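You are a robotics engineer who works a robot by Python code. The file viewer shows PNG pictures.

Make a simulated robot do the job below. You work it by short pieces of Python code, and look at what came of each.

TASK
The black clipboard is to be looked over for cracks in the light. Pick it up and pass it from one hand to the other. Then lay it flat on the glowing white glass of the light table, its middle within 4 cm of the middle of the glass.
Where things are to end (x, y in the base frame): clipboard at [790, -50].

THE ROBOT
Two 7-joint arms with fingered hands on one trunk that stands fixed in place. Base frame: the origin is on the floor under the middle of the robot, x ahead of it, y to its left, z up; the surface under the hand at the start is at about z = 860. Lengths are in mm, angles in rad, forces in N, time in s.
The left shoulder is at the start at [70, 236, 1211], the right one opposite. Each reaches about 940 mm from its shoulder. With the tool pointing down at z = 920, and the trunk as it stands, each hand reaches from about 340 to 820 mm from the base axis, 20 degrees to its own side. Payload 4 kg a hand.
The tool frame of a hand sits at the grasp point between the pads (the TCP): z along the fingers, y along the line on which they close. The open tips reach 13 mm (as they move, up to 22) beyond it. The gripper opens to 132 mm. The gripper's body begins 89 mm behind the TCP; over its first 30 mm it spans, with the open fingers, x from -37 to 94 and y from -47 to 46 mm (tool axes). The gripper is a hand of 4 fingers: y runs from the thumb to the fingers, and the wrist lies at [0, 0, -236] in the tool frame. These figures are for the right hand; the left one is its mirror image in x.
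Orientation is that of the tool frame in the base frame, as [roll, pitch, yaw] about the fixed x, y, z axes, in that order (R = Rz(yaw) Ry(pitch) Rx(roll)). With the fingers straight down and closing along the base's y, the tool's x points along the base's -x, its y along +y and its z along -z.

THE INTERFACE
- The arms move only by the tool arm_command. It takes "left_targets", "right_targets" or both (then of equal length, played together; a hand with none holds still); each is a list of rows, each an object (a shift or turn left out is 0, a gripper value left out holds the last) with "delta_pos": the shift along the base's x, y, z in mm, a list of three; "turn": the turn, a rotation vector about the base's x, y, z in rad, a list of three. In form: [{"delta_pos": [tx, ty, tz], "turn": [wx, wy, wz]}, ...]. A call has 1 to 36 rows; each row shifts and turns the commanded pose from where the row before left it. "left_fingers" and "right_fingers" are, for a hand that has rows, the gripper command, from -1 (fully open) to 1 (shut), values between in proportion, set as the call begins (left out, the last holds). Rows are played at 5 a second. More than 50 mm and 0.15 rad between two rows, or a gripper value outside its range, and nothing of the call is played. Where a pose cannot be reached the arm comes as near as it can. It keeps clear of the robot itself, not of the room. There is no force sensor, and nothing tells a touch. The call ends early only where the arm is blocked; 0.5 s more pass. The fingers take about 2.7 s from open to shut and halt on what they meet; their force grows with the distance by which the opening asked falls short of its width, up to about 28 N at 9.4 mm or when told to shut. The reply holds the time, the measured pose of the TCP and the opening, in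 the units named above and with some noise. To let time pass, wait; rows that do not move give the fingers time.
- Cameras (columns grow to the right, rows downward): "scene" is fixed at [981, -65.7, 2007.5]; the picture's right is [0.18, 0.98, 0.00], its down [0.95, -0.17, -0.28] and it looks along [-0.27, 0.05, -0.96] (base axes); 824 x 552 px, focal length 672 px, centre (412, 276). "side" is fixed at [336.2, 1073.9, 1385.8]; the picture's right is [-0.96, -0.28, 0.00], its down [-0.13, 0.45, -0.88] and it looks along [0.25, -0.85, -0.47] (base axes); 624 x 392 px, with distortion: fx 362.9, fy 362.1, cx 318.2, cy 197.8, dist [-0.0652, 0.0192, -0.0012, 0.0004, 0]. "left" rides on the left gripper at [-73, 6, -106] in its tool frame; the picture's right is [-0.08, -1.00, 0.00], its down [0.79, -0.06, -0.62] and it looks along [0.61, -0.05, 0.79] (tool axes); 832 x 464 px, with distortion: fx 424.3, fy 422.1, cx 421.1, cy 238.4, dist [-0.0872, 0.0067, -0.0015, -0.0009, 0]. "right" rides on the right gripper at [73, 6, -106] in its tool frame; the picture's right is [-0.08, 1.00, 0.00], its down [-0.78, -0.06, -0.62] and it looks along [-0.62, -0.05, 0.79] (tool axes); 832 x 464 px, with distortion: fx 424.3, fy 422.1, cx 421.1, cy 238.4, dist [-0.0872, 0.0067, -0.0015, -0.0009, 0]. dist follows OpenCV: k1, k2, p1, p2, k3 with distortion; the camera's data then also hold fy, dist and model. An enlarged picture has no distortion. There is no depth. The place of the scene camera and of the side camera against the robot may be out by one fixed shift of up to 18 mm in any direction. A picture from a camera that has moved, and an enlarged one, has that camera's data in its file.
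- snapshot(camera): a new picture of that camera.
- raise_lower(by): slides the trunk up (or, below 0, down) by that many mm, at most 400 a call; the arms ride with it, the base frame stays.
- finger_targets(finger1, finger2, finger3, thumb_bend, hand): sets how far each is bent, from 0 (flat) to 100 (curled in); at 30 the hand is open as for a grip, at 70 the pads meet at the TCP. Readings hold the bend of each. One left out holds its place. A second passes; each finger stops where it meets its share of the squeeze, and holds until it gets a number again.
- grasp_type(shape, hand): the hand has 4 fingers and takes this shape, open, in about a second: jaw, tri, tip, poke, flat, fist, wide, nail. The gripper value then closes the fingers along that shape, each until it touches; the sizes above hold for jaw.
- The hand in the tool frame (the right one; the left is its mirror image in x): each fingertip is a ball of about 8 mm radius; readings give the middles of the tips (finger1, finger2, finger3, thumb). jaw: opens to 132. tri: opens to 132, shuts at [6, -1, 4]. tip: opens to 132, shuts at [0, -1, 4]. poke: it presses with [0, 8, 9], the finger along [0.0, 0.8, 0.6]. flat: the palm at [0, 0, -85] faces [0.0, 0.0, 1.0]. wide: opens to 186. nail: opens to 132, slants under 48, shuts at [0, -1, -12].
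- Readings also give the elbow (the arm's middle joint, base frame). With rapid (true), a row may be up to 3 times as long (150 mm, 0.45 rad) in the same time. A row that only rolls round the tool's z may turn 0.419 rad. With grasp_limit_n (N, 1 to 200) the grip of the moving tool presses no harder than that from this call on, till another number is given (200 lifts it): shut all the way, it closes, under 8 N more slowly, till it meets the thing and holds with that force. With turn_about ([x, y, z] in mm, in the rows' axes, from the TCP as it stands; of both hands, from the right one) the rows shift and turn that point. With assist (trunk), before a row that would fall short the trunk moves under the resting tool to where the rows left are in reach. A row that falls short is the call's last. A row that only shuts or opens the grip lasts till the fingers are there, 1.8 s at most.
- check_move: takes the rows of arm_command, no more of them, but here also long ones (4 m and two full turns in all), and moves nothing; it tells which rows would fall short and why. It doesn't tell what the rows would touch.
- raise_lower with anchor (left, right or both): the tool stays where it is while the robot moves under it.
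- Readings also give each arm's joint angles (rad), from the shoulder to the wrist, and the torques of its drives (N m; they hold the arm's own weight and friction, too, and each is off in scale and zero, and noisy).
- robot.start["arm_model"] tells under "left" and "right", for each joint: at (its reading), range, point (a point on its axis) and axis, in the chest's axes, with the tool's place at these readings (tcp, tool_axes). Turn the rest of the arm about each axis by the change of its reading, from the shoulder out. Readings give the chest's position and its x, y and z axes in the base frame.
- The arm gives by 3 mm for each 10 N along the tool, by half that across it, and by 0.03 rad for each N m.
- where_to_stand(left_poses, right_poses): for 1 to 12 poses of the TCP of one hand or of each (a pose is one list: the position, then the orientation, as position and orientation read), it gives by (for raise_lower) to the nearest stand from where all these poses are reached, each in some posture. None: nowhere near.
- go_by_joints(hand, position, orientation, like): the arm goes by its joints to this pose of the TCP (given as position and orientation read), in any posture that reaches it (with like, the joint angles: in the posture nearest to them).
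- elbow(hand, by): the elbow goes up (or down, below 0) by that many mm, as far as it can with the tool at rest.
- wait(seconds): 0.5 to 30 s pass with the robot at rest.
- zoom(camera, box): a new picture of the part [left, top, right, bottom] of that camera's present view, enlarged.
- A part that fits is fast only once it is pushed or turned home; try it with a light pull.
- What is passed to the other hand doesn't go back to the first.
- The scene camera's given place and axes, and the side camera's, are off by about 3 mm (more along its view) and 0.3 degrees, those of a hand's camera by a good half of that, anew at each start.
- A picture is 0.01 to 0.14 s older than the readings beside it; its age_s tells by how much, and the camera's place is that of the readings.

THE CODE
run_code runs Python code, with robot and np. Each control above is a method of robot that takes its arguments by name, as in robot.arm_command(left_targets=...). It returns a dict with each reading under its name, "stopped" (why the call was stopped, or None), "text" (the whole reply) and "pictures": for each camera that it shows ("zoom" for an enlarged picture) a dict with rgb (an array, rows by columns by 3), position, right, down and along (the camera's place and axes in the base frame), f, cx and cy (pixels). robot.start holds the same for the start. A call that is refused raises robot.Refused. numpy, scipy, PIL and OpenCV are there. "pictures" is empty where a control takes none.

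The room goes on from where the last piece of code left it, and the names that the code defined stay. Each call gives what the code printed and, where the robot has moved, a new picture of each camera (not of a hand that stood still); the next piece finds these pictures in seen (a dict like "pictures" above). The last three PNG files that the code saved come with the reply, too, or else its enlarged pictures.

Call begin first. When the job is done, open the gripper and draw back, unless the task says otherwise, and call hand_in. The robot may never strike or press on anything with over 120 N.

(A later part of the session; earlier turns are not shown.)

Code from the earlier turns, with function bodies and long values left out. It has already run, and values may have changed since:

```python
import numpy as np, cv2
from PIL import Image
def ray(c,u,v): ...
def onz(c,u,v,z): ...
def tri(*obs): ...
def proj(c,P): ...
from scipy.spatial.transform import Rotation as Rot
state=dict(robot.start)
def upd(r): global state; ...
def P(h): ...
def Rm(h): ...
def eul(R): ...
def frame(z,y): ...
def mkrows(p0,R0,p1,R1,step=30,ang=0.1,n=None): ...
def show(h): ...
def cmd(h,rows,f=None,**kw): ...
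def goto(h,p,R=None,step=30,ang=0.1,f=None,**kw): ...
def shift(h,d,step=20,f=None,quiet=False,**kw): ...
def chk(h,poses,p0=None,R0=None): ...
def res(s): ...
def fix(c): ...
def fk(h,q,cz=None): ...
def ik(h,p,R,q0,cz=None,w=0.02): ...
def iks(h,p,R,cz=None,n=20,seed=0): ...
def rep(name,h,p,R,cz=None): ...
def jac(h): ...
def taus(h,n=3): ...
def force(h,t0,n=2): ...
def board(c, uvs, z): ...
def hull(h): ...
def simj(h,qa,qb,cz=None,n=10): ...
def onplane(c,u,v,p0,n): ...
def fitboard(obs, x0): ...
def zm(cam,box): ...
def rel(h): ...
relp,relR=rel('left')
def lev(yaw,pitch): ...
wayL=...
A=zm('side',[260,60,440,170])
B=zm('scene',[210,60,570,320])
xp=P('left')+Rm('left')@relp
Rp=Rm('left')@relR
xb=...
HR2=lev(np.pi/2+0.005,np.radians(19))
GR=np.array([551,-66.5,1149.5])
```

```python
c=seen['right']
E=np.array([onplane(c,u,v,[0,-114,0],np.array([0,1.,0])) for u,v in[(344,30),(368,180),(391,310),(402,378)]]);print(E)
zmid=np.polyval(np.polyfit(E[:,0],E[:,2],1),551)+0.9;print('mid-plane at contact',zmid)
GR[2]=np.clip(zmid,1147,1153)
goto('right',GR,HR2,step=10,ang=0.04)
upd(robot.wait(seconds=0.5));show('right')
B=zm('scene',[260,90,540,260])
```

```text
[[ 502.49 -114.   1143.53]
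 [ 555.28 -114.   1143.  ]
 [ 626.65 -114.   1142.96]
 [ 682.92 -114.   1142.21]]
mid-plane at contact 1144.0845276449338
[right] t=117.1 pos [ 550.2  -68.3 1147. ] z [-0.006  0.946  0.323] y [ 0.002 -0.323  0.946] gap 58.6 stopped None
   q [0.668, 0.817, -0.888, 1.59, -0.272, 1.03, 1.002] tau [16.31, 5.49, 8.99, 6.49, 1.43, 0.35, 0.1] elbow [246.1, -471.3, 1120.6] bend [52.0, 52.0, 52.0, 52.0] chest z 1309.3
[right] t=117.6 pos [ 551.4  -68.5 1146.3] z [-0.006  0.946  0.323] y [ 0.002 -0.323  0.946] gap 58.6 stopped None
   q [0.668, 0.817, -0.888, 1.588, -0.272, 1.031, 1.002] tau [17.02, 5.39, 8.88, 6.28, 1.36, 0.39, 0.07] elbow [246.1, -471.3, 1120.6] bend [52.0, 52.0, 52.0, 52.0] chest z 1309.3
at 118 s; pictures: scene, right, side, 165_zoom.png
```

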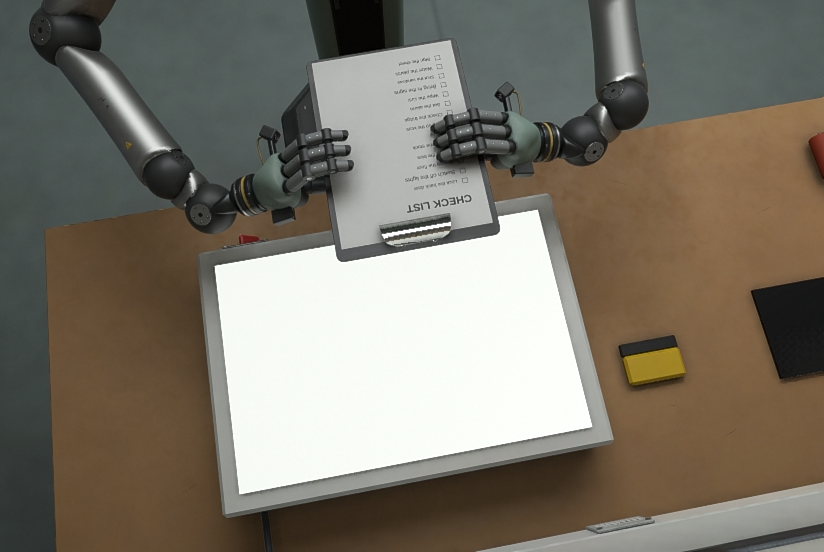

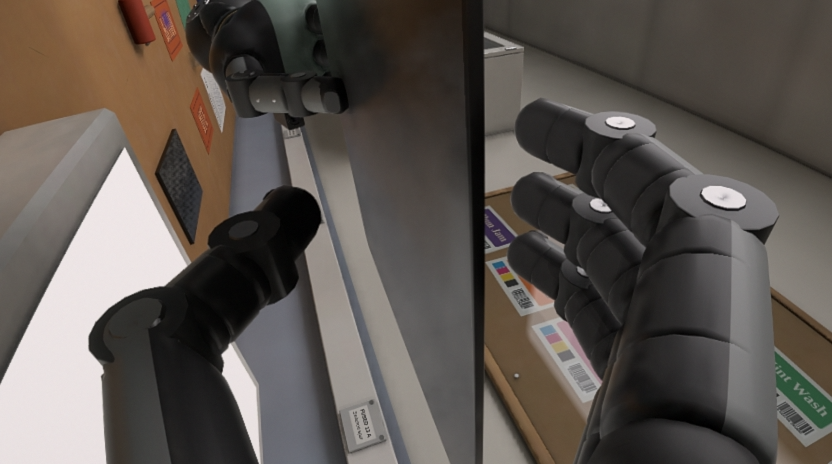

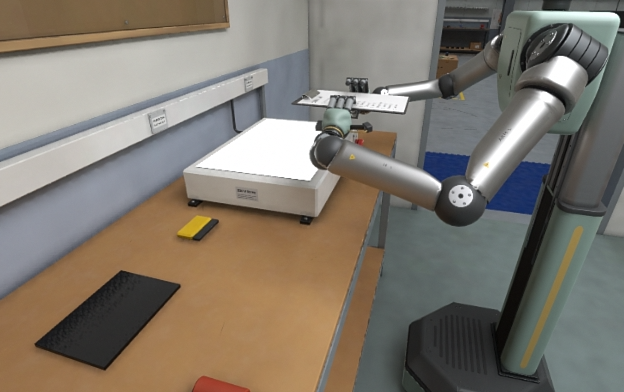

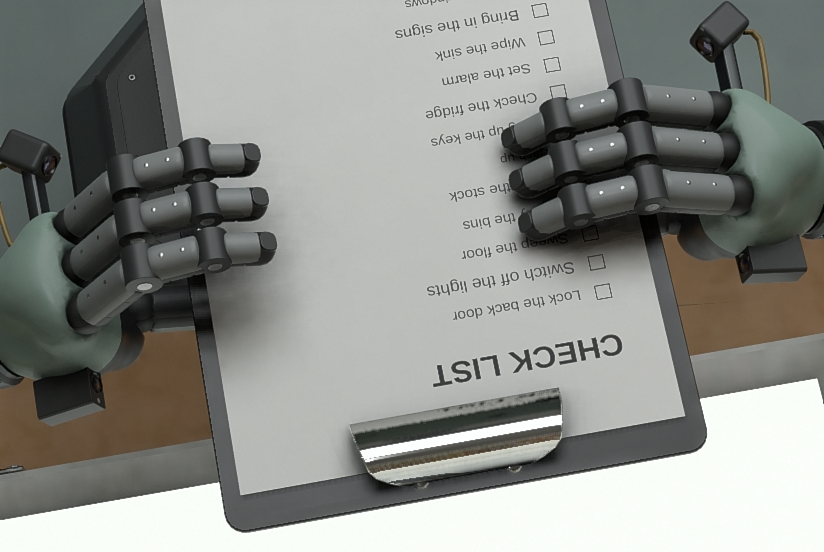

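```python
c=seen['right']
E=np.array([onplane(c,u,v,[0,-114,0],np.array([0,1.,0])) for u,v in[(473,30),(477,180),(478,310),(478,440)]]);print(E)
A=zm('side',[280,70,420,150]);B=zm('scene',[270,25,540,275])
show('left')
Lc=robot.snapshot(camera='left')['pictures']['left'];Image.fromarray(Lc['rgb']).save('Lc.png')
Image.fromarray(A['rgb']).save('A.png');Image.fromarray(B['rgb']).save('B.png')
```

```text
[[ 491.63 -114.   1142.35]
 [ 515.18 -114.   1142.77]
 [ 547.11 -114.   1143.03]
 [ 606.05 -114.   1143.52]]
[left] t=117.6 pos [ 549.8   60.  1150.1] z [ 0.004 -0.955  0.297] y [0.005 0.297 0.955] gap 0.8 stopped None
   q [0.513, 0.571, -0.375, 1.532, -1.011, 0.843, 0.607] tau [16.92, 5.67, 6.91, 6.13, 1.27, 1.21, 0.0] elbow [241.8, 414.9, 1062.1] bend [71.0, 71.0, 71.0, 69.0] chest z 1309.3
at 118 s; pictures: Lc.png, A.png, B.png
```

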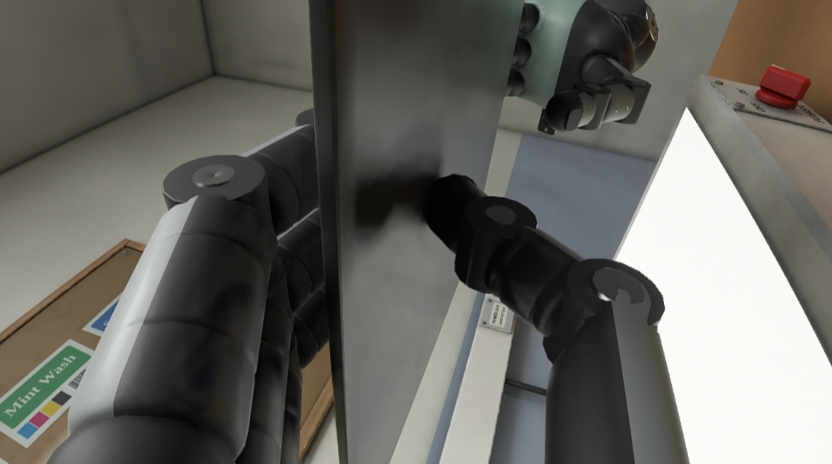

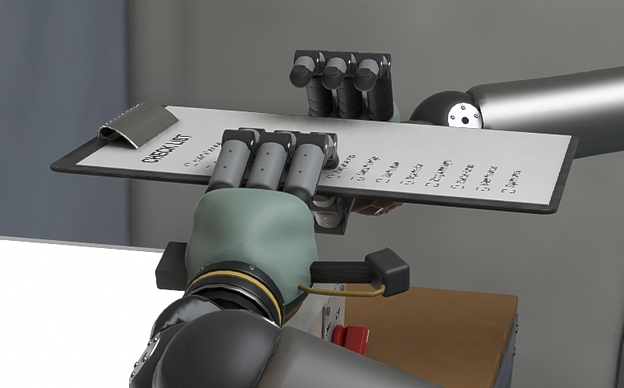

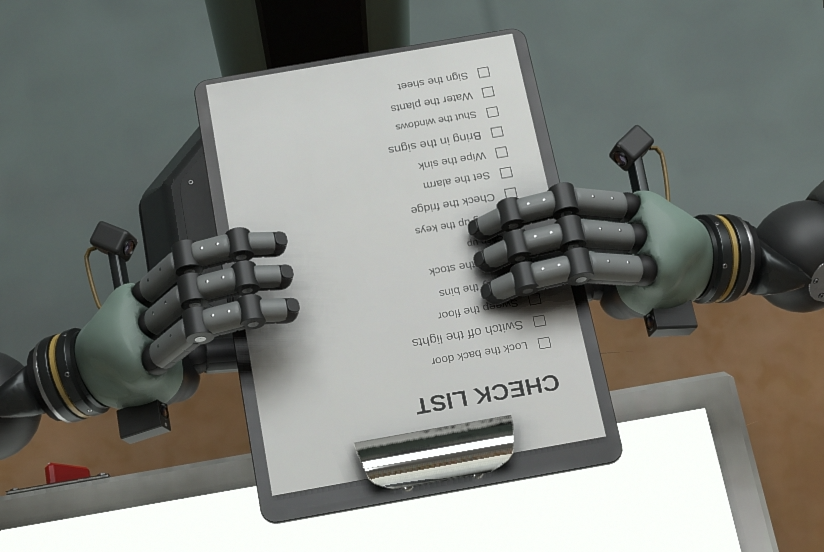

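```python
xb,RB=fitboard([(B,[(512,34),(207,85),(272,496),(606,436)]),(A,[(549,205),(570,136),(164,105),(75,165)])],xb)
print(rel('left'),rel('right'))
```

```text
centre [ 536.5    1.1 1151.8] w [ 0.002 -1.    -0.012] l [1.    0.001 0.016] n [-0.016 -0.012  1.   ] rms 1.21
   corners [[377.8, 114.9, 1150.5], [378.2, -113.1, 1147.9], [695.1, -112.7, 1153.1], [694.8, 115.3, 1155.7]]
(array([-13.45, -15.93,  56.67]), array([[-0.  ,  1.  , -0.02],
       [-0.31,  0.02,  0.95],
       [ 0.95,  0.01,  0.31]])) (array([ 14.46, -17.29,  67.77]), array([[ 0.01, -1.  ,  0.02],
       [ 0.31,  0.02,  0.95],
       [-0.95,  0.  ,  0.31]]))
at 118 s; pictures: none, as the robot has not moved
```

```python
shift('right',[-1,2.5,0],step=3)
tR0,_=taus('right',1);tL0=np.array(state['left_joint torques'])
cmd('right',[{}]*5,0.65);print(state['right_finger_gap'],state['right_bend'],state['right_fingertips'])
cmd('right',[{}]*8,1.0);print(state['right_finger_gap'],state['right_bend'],state['right_fingertips'])
show('right');show('left')
A=zm('side',[280,70,420,150]);B=zm('scene',[270,25,540,275])
```

```text
[right] t=118.2 pos [ 551.   -66.3 1145.8] z [-0.006  0.946  0.323] y [ 0.002 -0.323  0.946] gap 58.6 stopped None
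   q [0.668, 0.813, -0.89, 1.59, -0.272, 1.026, 1.002] tau [16.15, 5.59, 8.95, 6.58, 1.45, 0.34, 0.07] elbow [248.5, -472.5, 1121.2] bend [52.0, 52.0, 52.0, 52.0] chest z 1309.3
23.0 [63.0, 63.0, 63.0, 63.0] [[23.1, 19.1, 4.4], [-0.2, 19.3, 5.4], [-23.9, 18.9, 6.0], [0.5, -21.5, 4.2]]
0.8 [71.0, 70.0, 70.0, 70.0] [[23.3, 7.9, 5.1], [0.3, 7.0, 5.2], [-23.1, 7.6, 5.8], [-0.1, -9.1, 2.7]]
[right] t=123.4 pos [ 550.5  -66.  1145.7] z [-0.007  0.947  0.321] y [ 0.004 -0.321  0.947] gap 0.8 stopped None
   q [0.668, 0.815, -0.89, 1.593, -0.272, 1.025, 1.002] tau [16.89, 5.48, 9.03, 6.1, 1.5, 0.51, 0.06] elbow [244.8, -470.4, 1122.2] bend [71.0, 70.0, 70.0, 70.0] chest z 1309.3
[left] t=123.4 pos [ 549.8   59.6 1150.3] z [ 0.002 -0.955  0.297] y [0.006 0.297 0.955] gap 0.8 stopped None
   q [0.513, 0.571, -0.375, 1.534, -1.009, 0.841, 0.609] tau [16.91, 6.14, 7.33, 5.75, 1.26, 1.21, -0.01] elbow [242.9, 411.2, 1063.8] bend [71.0, 71.0, 71.0, 69.0] chest z 1309.3
at 123 s; pictures: scene, right, side, 174_zoom.png, 175_zoom.png
```

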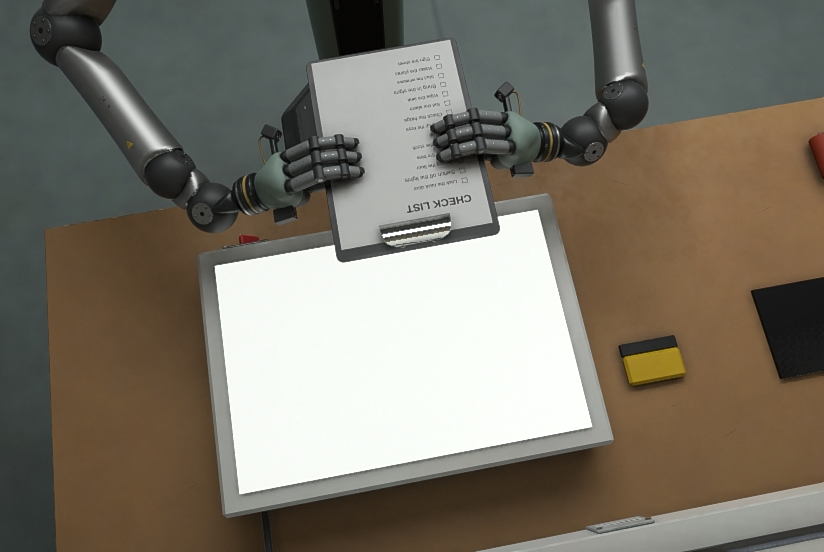

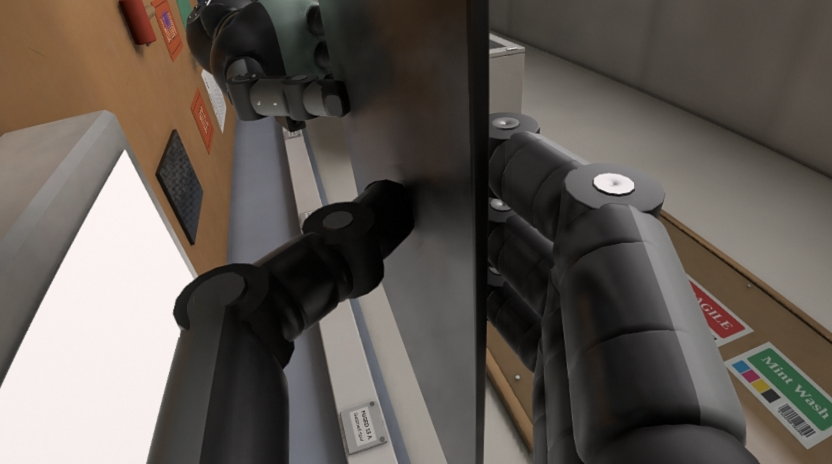

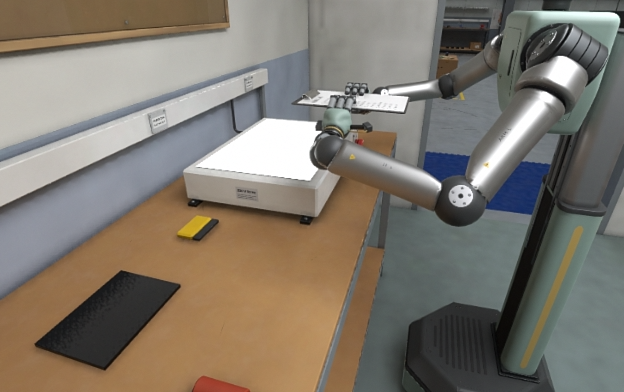

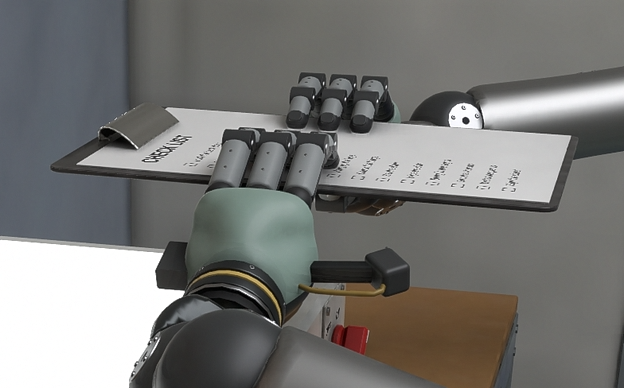

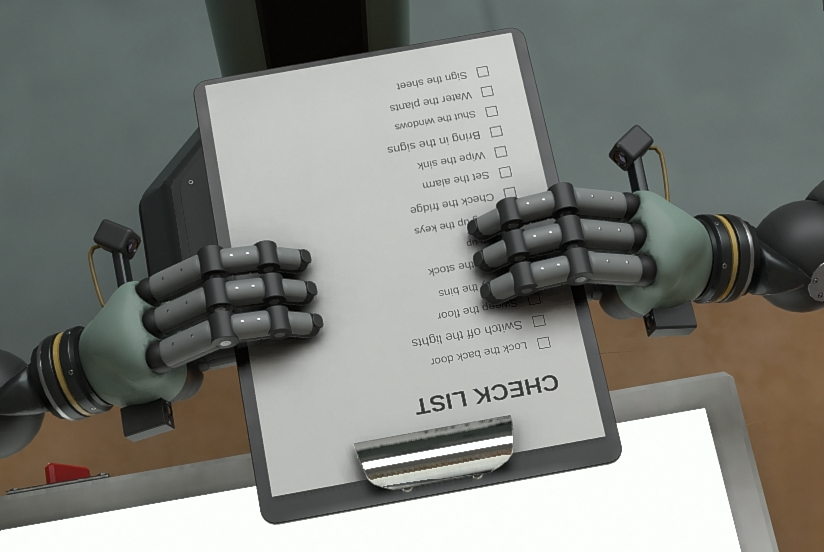

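```python
cmd('left',[{}]*4,0.7);print(state['left_finger_gap'],state['left_bend'],state['left_fingertips'])
cmd('left',[{}]*4,0.3);print(state['left_finger_gap'],state['left_bend'],state['left_fingertips'])
show('right');print(state['right_fingertips'])
Rc=robot.snapshot(camera='right')['pictures']['right'];Image.fromarray(Rc['rgb']).save('Rc.png')
```

```text
21.1 [64.0, 64.0, 65.0, 63.0] [[-23.1, 18.0, 5.0], [0.1, 18.0, 5.1], [22.8, 17.1, 4.7], [0.1, -20.8, 3.7]]
47.2 [56.0, 56.0, 56.0, 55.0] [[-23.1, 31.3, 5.5], [0.0, 30.1, 5.2], [23.4, 31.3, 5.0], [0.0, -32.1, 3.5]]
[right] t=127.3 pos [ 550.5  -66.4 1145.3] z [-0.007  0.948  0.319] y [ 0.004 -0.319  0.948] gap 0.7 stopped None
   q [0.67, 0.817, -0.892, 1.593, -0.274, 1.023, 1.0] tau [17.88, 4.48, 9.74, 6.87, 1.83, 0.73, 0.06] elbow [244.3, -471.0, 1123.3] bend [70.0, 70.0, 70.0, 70.0] chest z 1309.3
[[23.1, 7.9, 5.0], [0.4, 7.7, 5.1], [-22.3, 7.7, 5.2], [-0.1, -7.9, 2.7]]
at 127 s; pictures: scene, left, side, Rc.png
```

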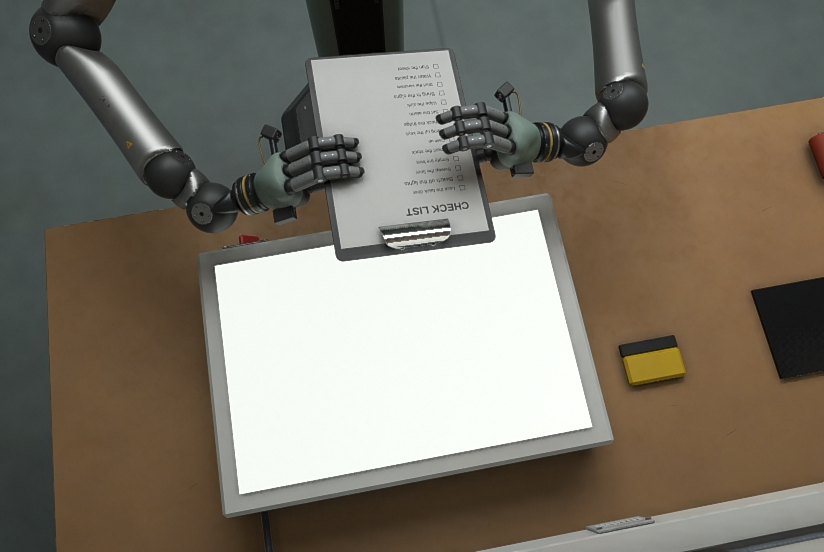

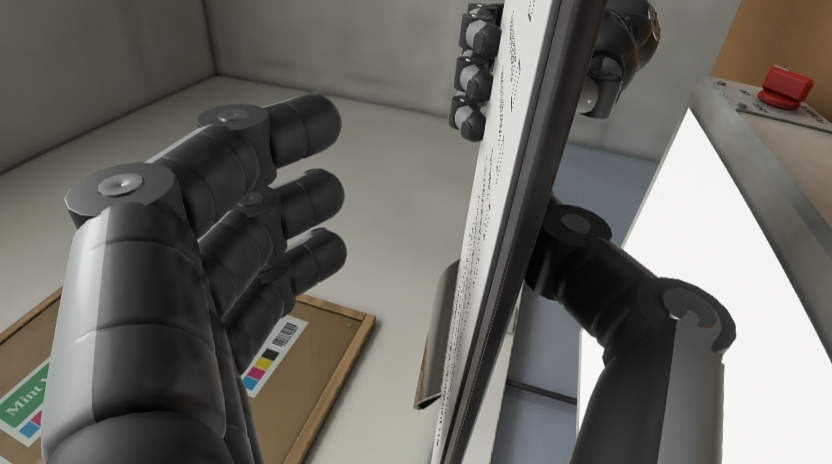

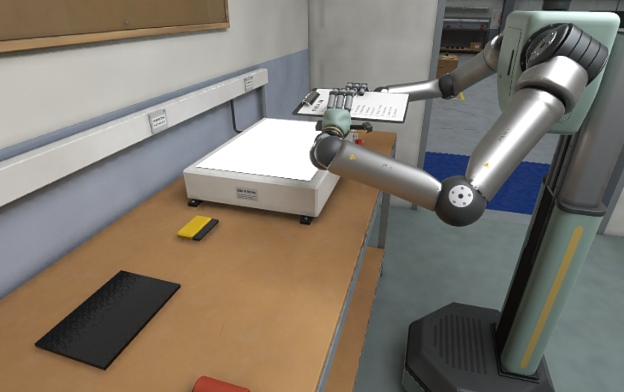

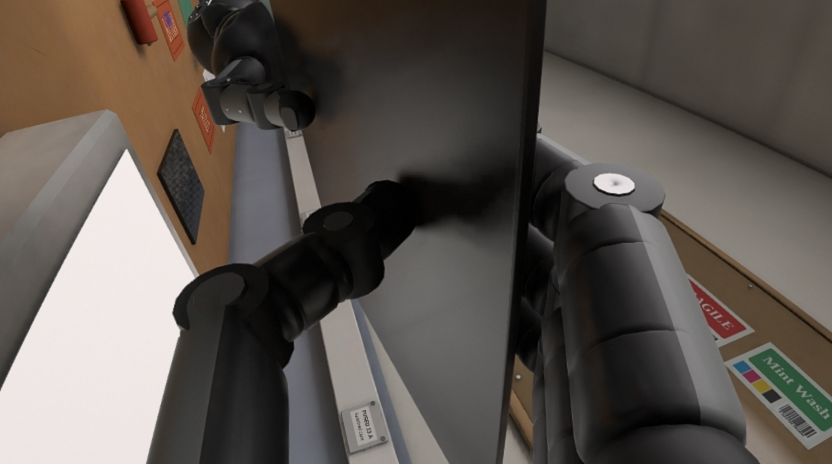

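```python
shift('left',[0,0,-12],step=2)
show('right');print(state['right_fingertips'])
Rc=robot.snapshot(camera='right')['pictures']['right'];Image.fromarray(Rc['rgb']).save('Rc.png')
A=zm('side',[280,70,420,150]);B=zm('scene',[270,25,540,275])
Image.fromarray(A['rgb']).save('A.png');Image.fromarray(B['rgb']).save('B.png')
```

```text
[left] t=128.9 pos [ 551.4   59.5 1137.6] z [ 0.002 -0.953  0.304] y [0.004 0.304 0.953] gap 47.1 stopped None
   q [0.517, 0.571, -0.405, 1.499, -1.011, 0.866, 0.571] tau [15.36, 6.25, 5.92, 5.4, 0.74, 0.68, -0.01] elbow [239.6, 411.2, 1063.3] bend [56.0, 56.0, 56.0, 55.0] chest z 1310.7
[right] t=128.9 pos [ 550.   -66.5 1146.1] z [-0.007  0.948  0.319] y [ 0.001 -0.319  0.948] gap 0.7 stopped None
   q [0.67, 0.817, -0.892, 1.593, -0.274, 1.023, 1.0] tau [17.97, 4.73, 9.91, 7.2, 1.89, 0.77, 0.06] elbow [244.3, -471.0, 1123.3] bend [70.0, 70.0, 70.0, 70.0] chest z 1310.7
[[23.1, 7.9, 5.0], [0.4, 7.7, 5.1], [-22.3, 7.7, 5.2], [-0.1, -7.9, 2.7]]
at 129 s; pictures: scene, left, side, Rc.png, A.png, B.png
```

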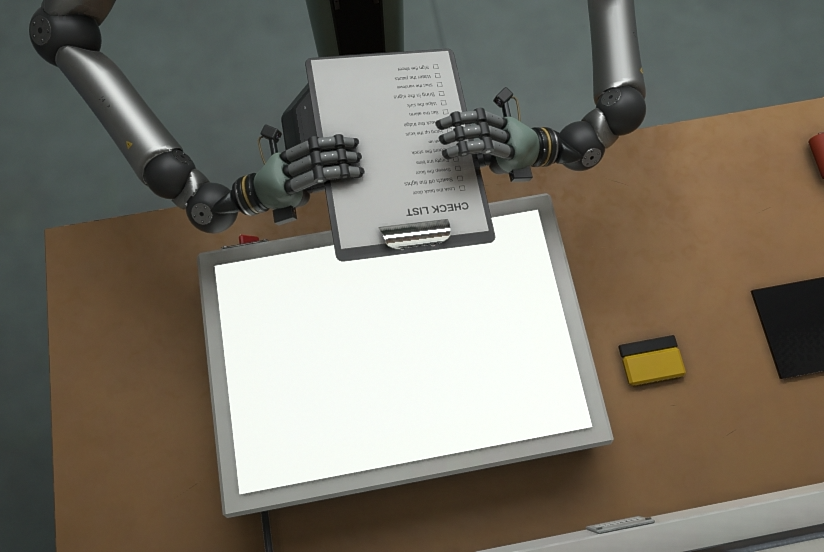

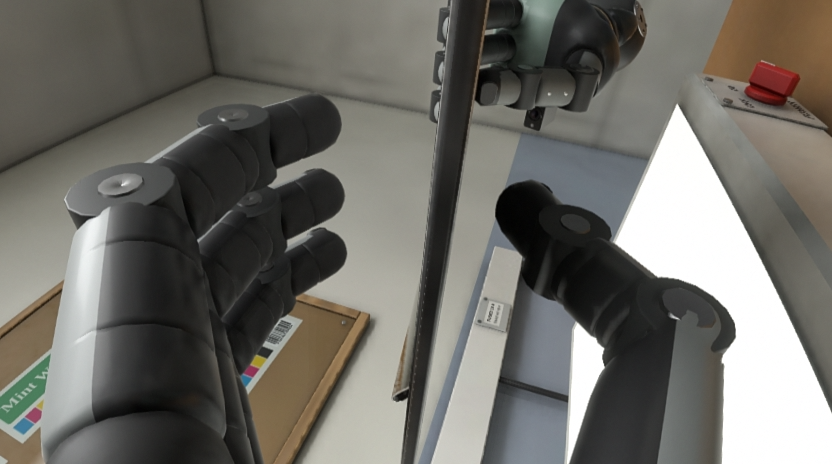

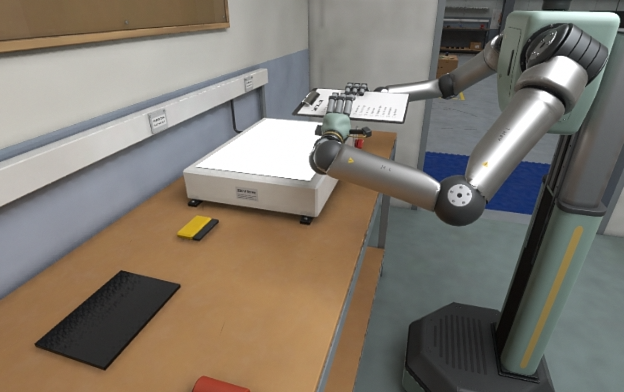

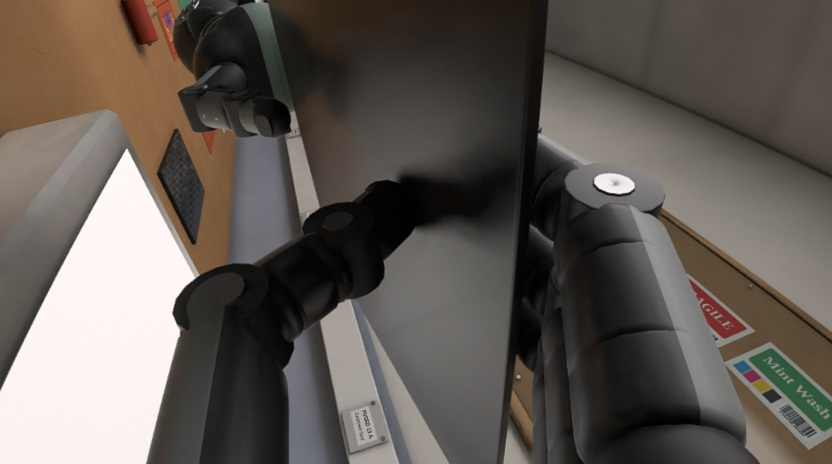

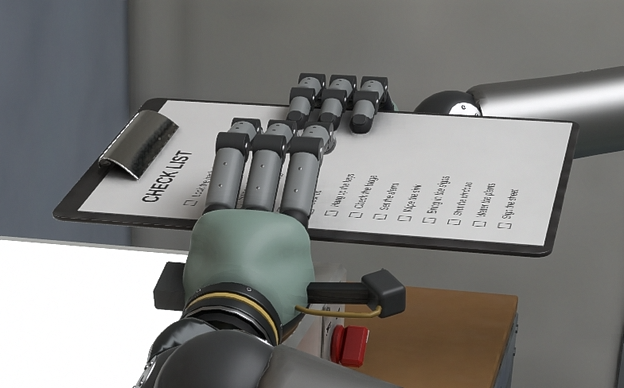

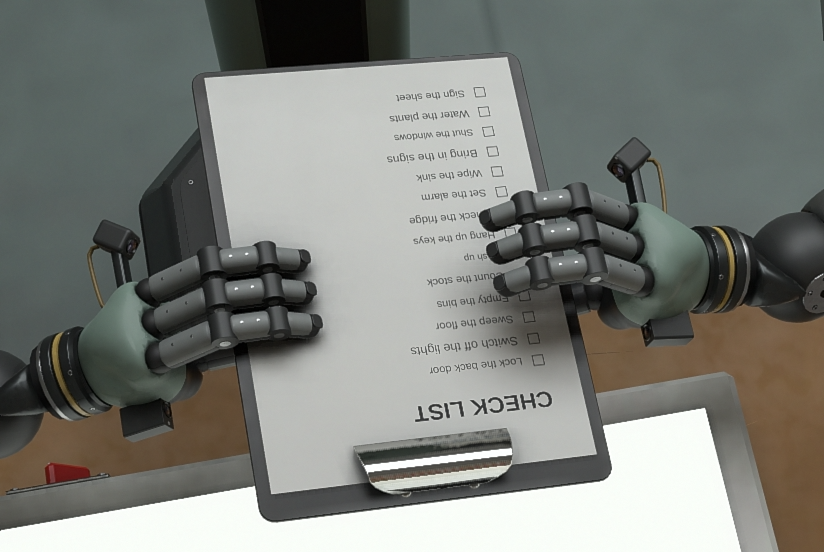

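```python
xb,RB=fitboard([(B,[(507,57),(204,78),(272,494),(595,454)]),(A,[(543,246),(572,123),(168,100),(79,211)])],xb)
relpR,relRR=rel('right');print(relpR,relRR)
shift('left',[0,100,-12],step=12)
park=[([500,300,1170],lev(-1.1,0.15)),([430,440,1150],lev(-0.5,0.1))]
r=chk('left',park)
if 'every row' in r['text']:
    for p,R in park: goto('left',p,R,step=35,ang=0.12,f=-0.5)
```

```text
centre [ 536.2   -0.7 1140.7] w [-0.002 -0.988  0.151] l [ 1.    -0.002 -0.001] n [0.001 0.151 0.988] rms 1.13
   corners [[377.9, 112.3, 1123.6], [377.5, -113.0, 1158.1], [694.5, -113.6, 1157.8], [694.9, 111.7, 1123.3]]
[ 13.41 -26.15  60.76] [[ 0.01 -1.   -0.  ]
 [ 0.46  0.    0.89]
 [-0.89 -0.01  0.46]]
[left] t=131.8 pos [ 549.   158.9 1128. ] z [ 0.002 -0.953  0.303] y [0.004 0.303 0.953] gap 47.1 stopped None
   q [0.56, 0.756, -0.461, 1.372, -1.096, 1.114, 0.464] tau [15.6, 9.06, 7.28, 4.5, 0.61, 0.77, 0.0] elbow [232.0, 465.8, 1103.5] bend [56.0, 56.0, 56.0, 55.0] chest z 1310.7
every row is in reach
left fingertips at the last pose, as now bent (base frame): [[422.0, 419.0, 1180.0], [433.0, 439.0, 1180.0], [444.0, 460.0, 1180.0], [437.0, 438.0, 1116.0]]
[left] t=133.5 pos [ 501.2  298.9 1166.7] z [ 0.447 -0.883  0.142] y [-0.069  0.125  0.99 ] gap 96.6 stopped None
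   q [-0.143, 0.812, 0.447, 1.857, -0.983, 0.775, 0.778] tau [7.19, 14.57, 6.96, 4.09, 1.17, 0.77, -0.04] elbow [67.6, 499.0, 1081.0] bend [40.0, 40.0, 40.0, 41.0] chest z 1310.4
[left] t=135.1 pos [ 429.7  440.5 1151.5] z [ 0.872 -0.479  0.097] y [-0.083  0.049  0.995] gap 96.6 stopped None
   q [-0.56, 0.469, 1.026, 2.101, -0.911, 0.529, 0.838] tau [-1.53, 11.29, 5.99, 5.06, 1.36, 0.66, -0.01] elbow [-72.7, 420.3, 1048.9] bend [40.0, 40.0, 40.0, 41.0] chest z 1310.2
at 135 s; pictures: scene, left, side
```

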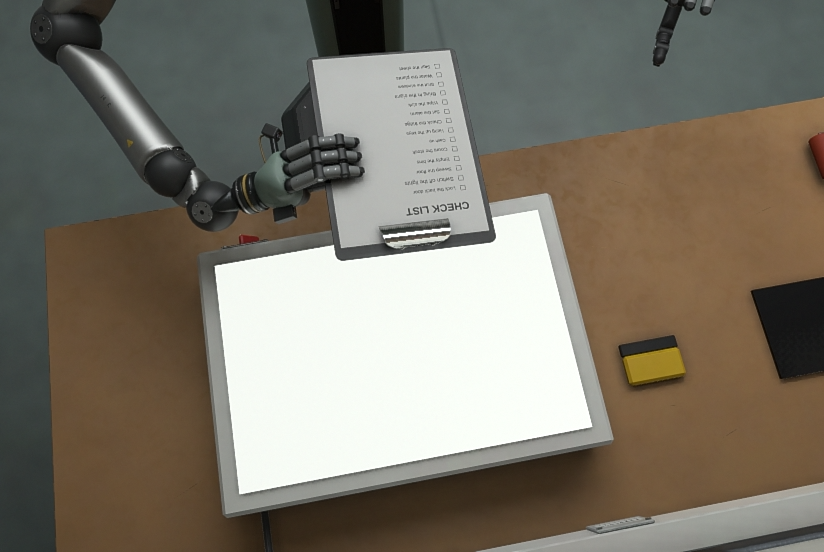

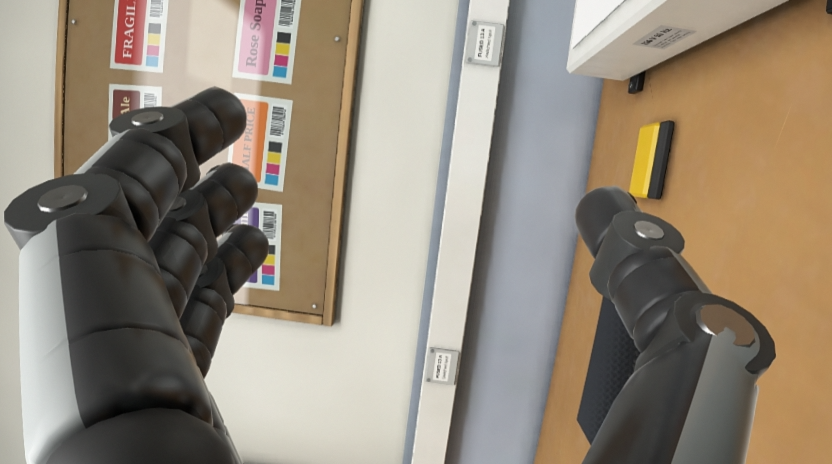

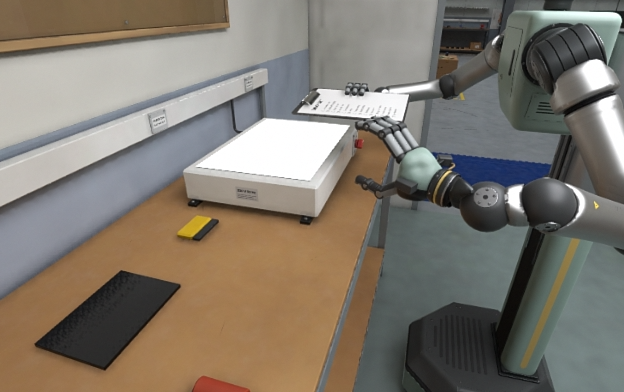

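```python
p19=np.radians(20)
wayR=[([555,-68,1140],lev(1.0,p19)),([562,-66,1125],lev(0.5,p19)),([570,-63.5,1100],lev(0,p19))]
fin=[([569,-63.5,1040],lev(0,np.radians(10))),([561,-63.5,976],lev(0,0)),([470,-63.5,976],lev(0,0))]
r=chk('right',wayR+fin)
if 'every row' in r['text']:
    for p,R in wayR:
        r=goto('right',p,R,step=15,ang=0.05)
        if r['stopped']:break
A=zm('side',[200,80,400,200]);B=zm('scene',[230,100,520,310])
```

```text
every row is in reach
right fingertips at the last pose, as now bent (base frame): [[474.0, -39.0, 983.0], [474.0, -62.0, 983.0], [474.0, -85.0, 983.0], [472.0, -62.0, 967.0]]
[right] t=137.7 pos [ 553.9  -66.5 1139.5] z [0.503 0.794 0.342] y [-0.185 -0.288  0.94 ] gap 0.2 stopped None
   q [0.281, 0.866, -0.756, 1.974, 0.141, 0.415, 0.869] tau [12.42, 5.51, 8.83, 8.79, 2.27, 0.85, 0.03] elbow [157.6, -485.9, 1081.6] bend [70.0, 70.0, 70.0, 70.0] chest z 1309.6
[right] t=140.6 pos [ 562.5  -66.3 1124.2] z [0.827 0.451 0.336] y [-0.294 -0.164  0.942] gap 1.0 stopped None
   q [0.087, 0.635, -0.789, 2.108, 0.48, 0.03, 0.414] tau [9.48, 2.76, 6.36, 10.37, 1.11, 1.33, 0.05] elbow [118.4, -423.0, 1023.8] bend [71.0, 71.0, 70.0, 70.0] chest z 1309.6
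[right] t=143.9 pos [ 569.9  -63.8 1101.5] z [ 0.939 -0.001  0.343] y [-0.343  0.005  0.939] gap 1.0 stopped None
   q [0.019, 0.208, -0.873, 1.951, 0.881, 0.091, -0.089] tau [9.0, -3.18, 2.7, 11.25, -0.39, 1.39, 0.1] elbow [92.8, -283.9, 967.0] bend [71.0, 71.0, 70.0, 70.0] chest z 1309.6
at 144 s; pictures: scene, right, side, 195_zoom.png, 196_zoom.png
```

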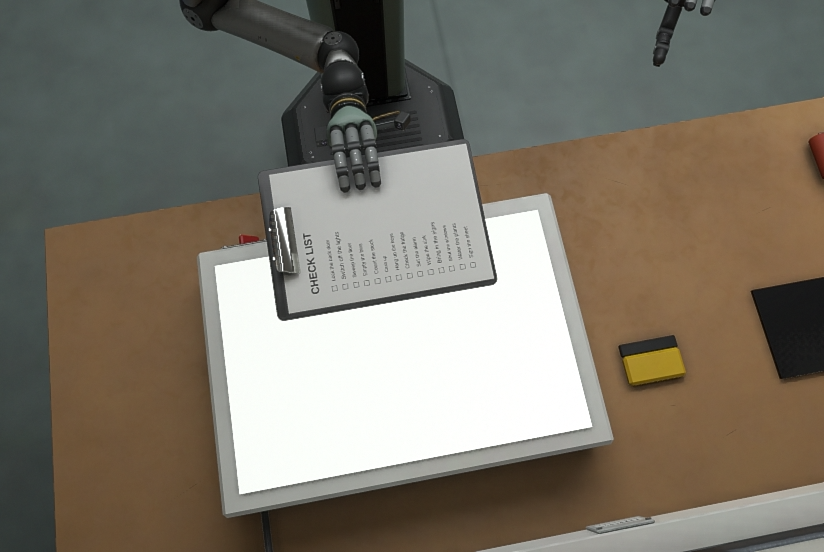

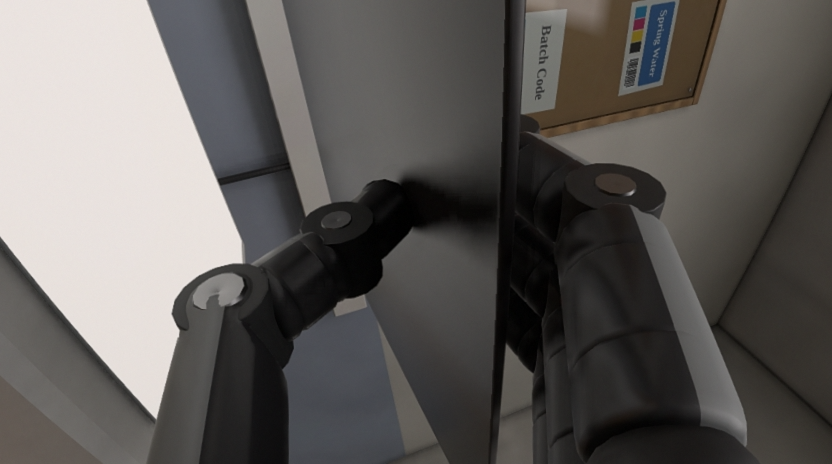

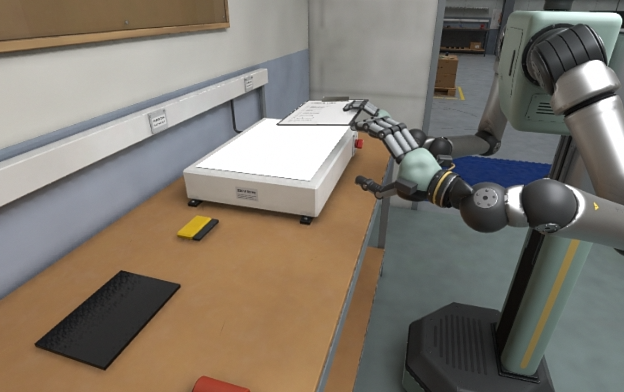

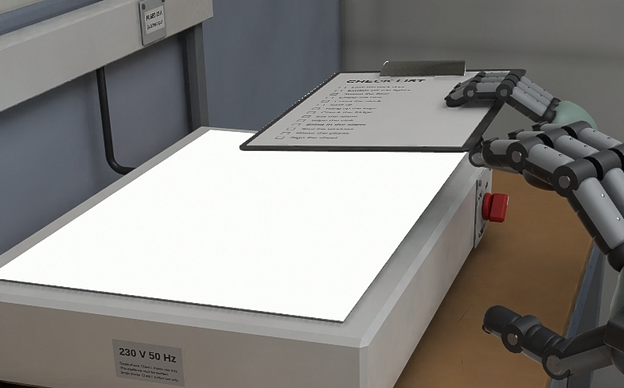

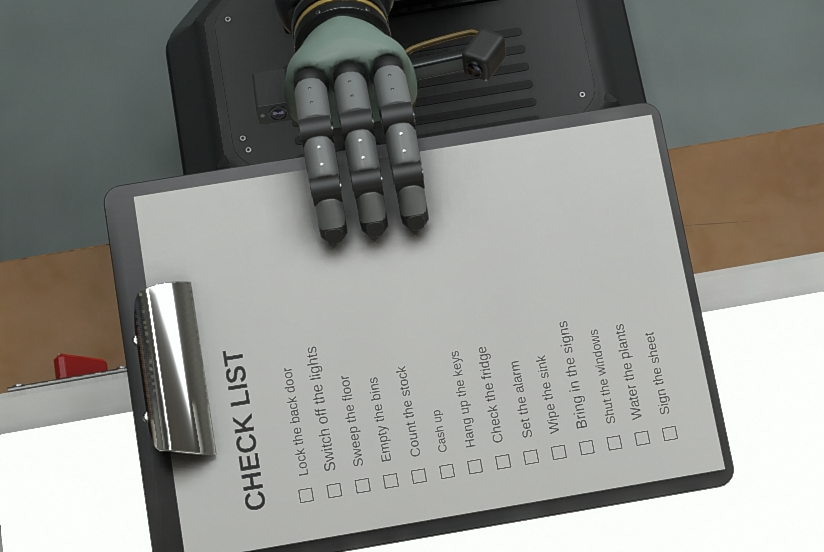

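```python
xp=P('right')+Rm('right')@relpR;Rp=Rm('right')@relRR
xb,RB=fitboard([(B,[(725,469),(651,115),(134,197),None]),(A,[(247,145),(461,147),None,(343,73)]),(fix(seen['scene']),[(492,280),(467,143),(270,175),(289,315)])],np.r_[xp,Rot.from_matrix(Rp).as_rotvec()])
relpR,relRR=rel('right');print(relpR,relRR)
CN=np.array([[-114,-158.5,-3],[114,-158.5,-3],[114,158.5,-3],[-114,158.5,-3]])
def corners(p,R): return p+(relpR+CN@relRR.T)@R.T
R10=lev(0,np.radians(10))
cz=corners(np.array([567,-63.5,1040]),R10);print(cz)
zt=1040-(cz[:,2].min()-973.5)+12;print(zt)
goto('right',[567,-63.5,zt],R10,step=7,ang=0.03)
A=zm('side',[200,90,400,210]);B=zm('scene',[240,130,530,350])
```

```text
centre [ 636.   -50.8 1097.9] w [-0.998  0.009  0.07 ] l [-0.008 -1.     0.008] n [0.07  0.007 0.998] rms 1.58
   corners [[751.0, 106.6, 1088.7], [523.6, 108.6, 1104.7], [521.0, -208.3, 1107.2], [748.4, -210.3, 1091.2]]
[ 13.15 -25.94  60.88] [[ 0.01 -1.    0.  ]
 [ 0.41  0.01  0.91]
 [-0.91 -0.    0.41]]
[[ 742.06  107.49  993.66]
 [ 520.89  108.79 1049.06]
 [ 519.41 -208.21 1050.57]
 [ 740.58 -209.5   995.17]]
1031.8392393075942
[right] t=146.3 pos [ 568.1  -63.6 1029.8] z [ 0.983 -0.001  0.183] y [-0.183  0.002  0.983] gap 1.0 stopped None
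   q [-0.045, 0.197, -0.857, 1.899, 0.874, 0.017, -0.052] tau [7.18, -3.98, 2.49, 11.29, -0.26, 1.52, 0.04] elbow [74.9, -279.8, 964.8] bend [71.0, 71.0, 70.0, 70.0] chest z 1309.6
at 146 s; pictures: scene, right, side, 199_zoom.png, 200_zoom.png
```

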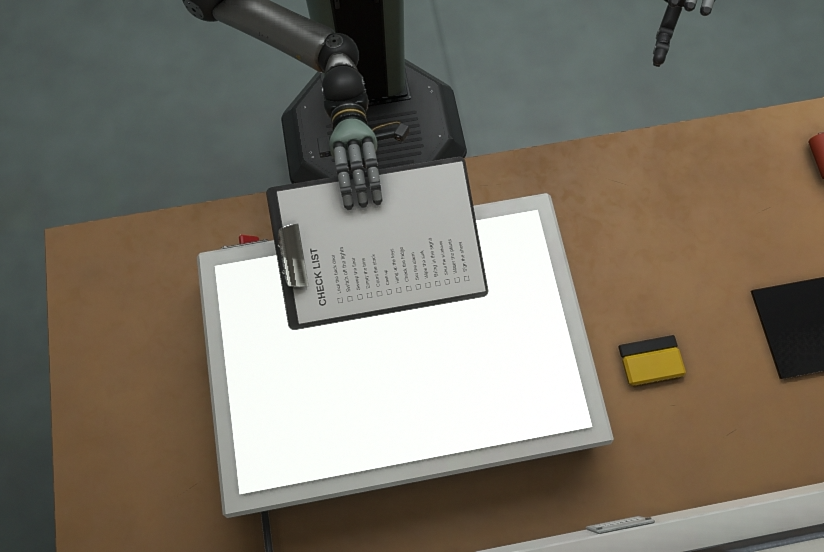

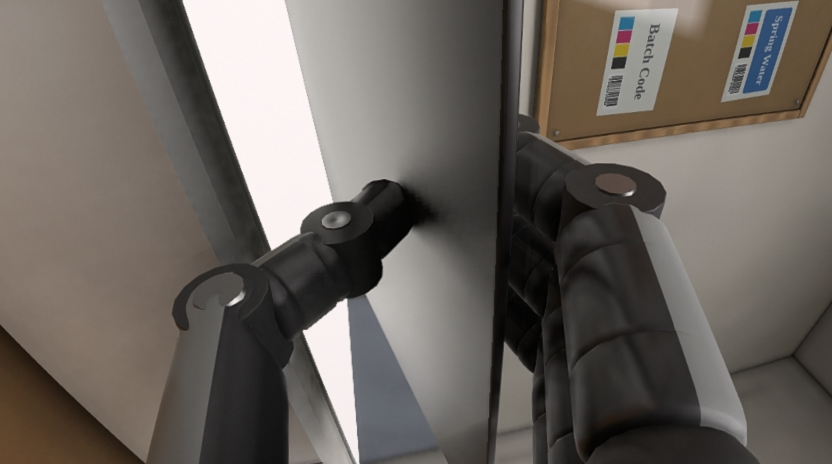

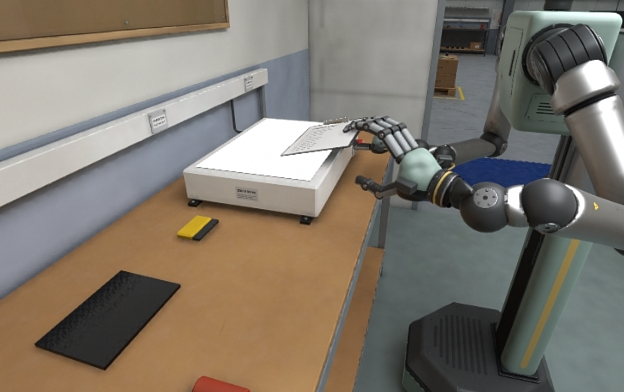

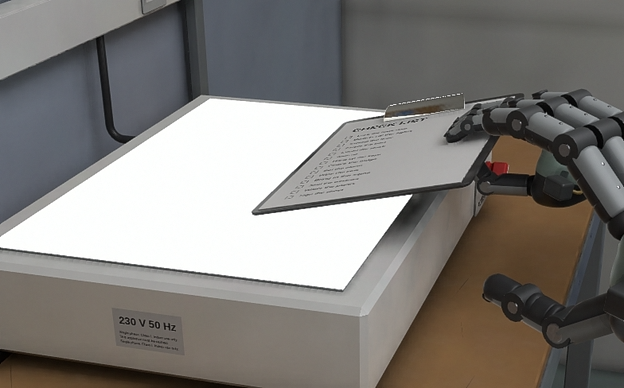

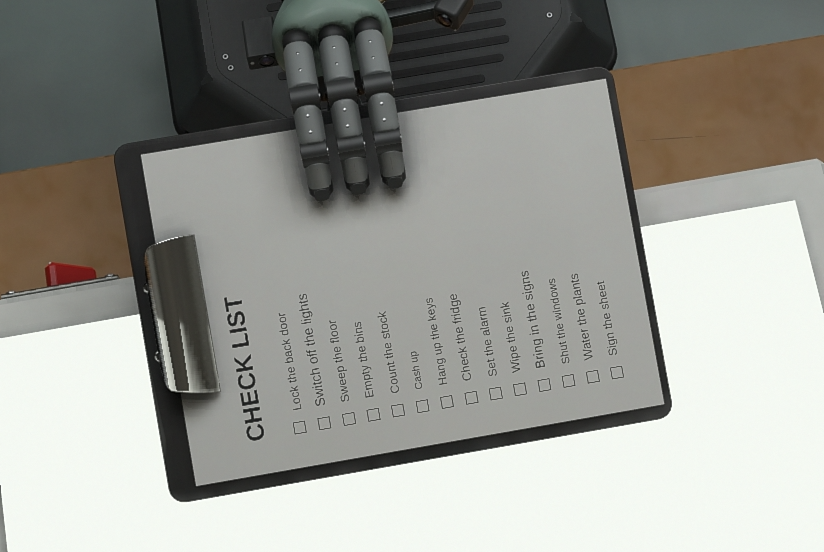

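```python
shift('right',[0,0,-14],step=3)
goto('right',[561.5,-63.5,986],lev(0,np.radians(1)),step=3,ang=0.02)
tR1,p=taus('right',1)
A=zm('side',[200,90,400,210]);B=zm('scene',[240,130,530,350])
```

```text
[right] t=147.6 pos [ 566.4  -63.6 1016.1] z [ 0.983 -0.001  0.182] y [-0.182  0.002  0.983] gap 1.0 stopped None
   q [-0.051, 0.195, -0.853, 1.857, 0.871, 0.047, -0.023] tau [7.33, -3.22, 2.36, 11.13, -0.19, 1.57, 0.07] elbow [73.4, -279.2, 964.2] bend [71.0, 71.0, 71.0, 70.0] chest z 1309.6
[right] t=150.2 pos [561.6 -64.1 987.4] z [ 1.    -0.002  0.018] y [-0.018 -0.004  1.   ] gap 1.0 stopped None
   q [-0.086, 0.187, -0.84, 1.909, 0.862, -0.119, -0.065] tau [6.28, -3.47, 1.81, 11.01, -0.18, 1.2, 0.11] elbow [60.6, -274.5, 965.4] bend [71.0, 71.0, 71.0, 70.0] chest z 1309.6
at 151 s; pictures: scene, right, side, 205_zoom.png, 206_zoom.png
```

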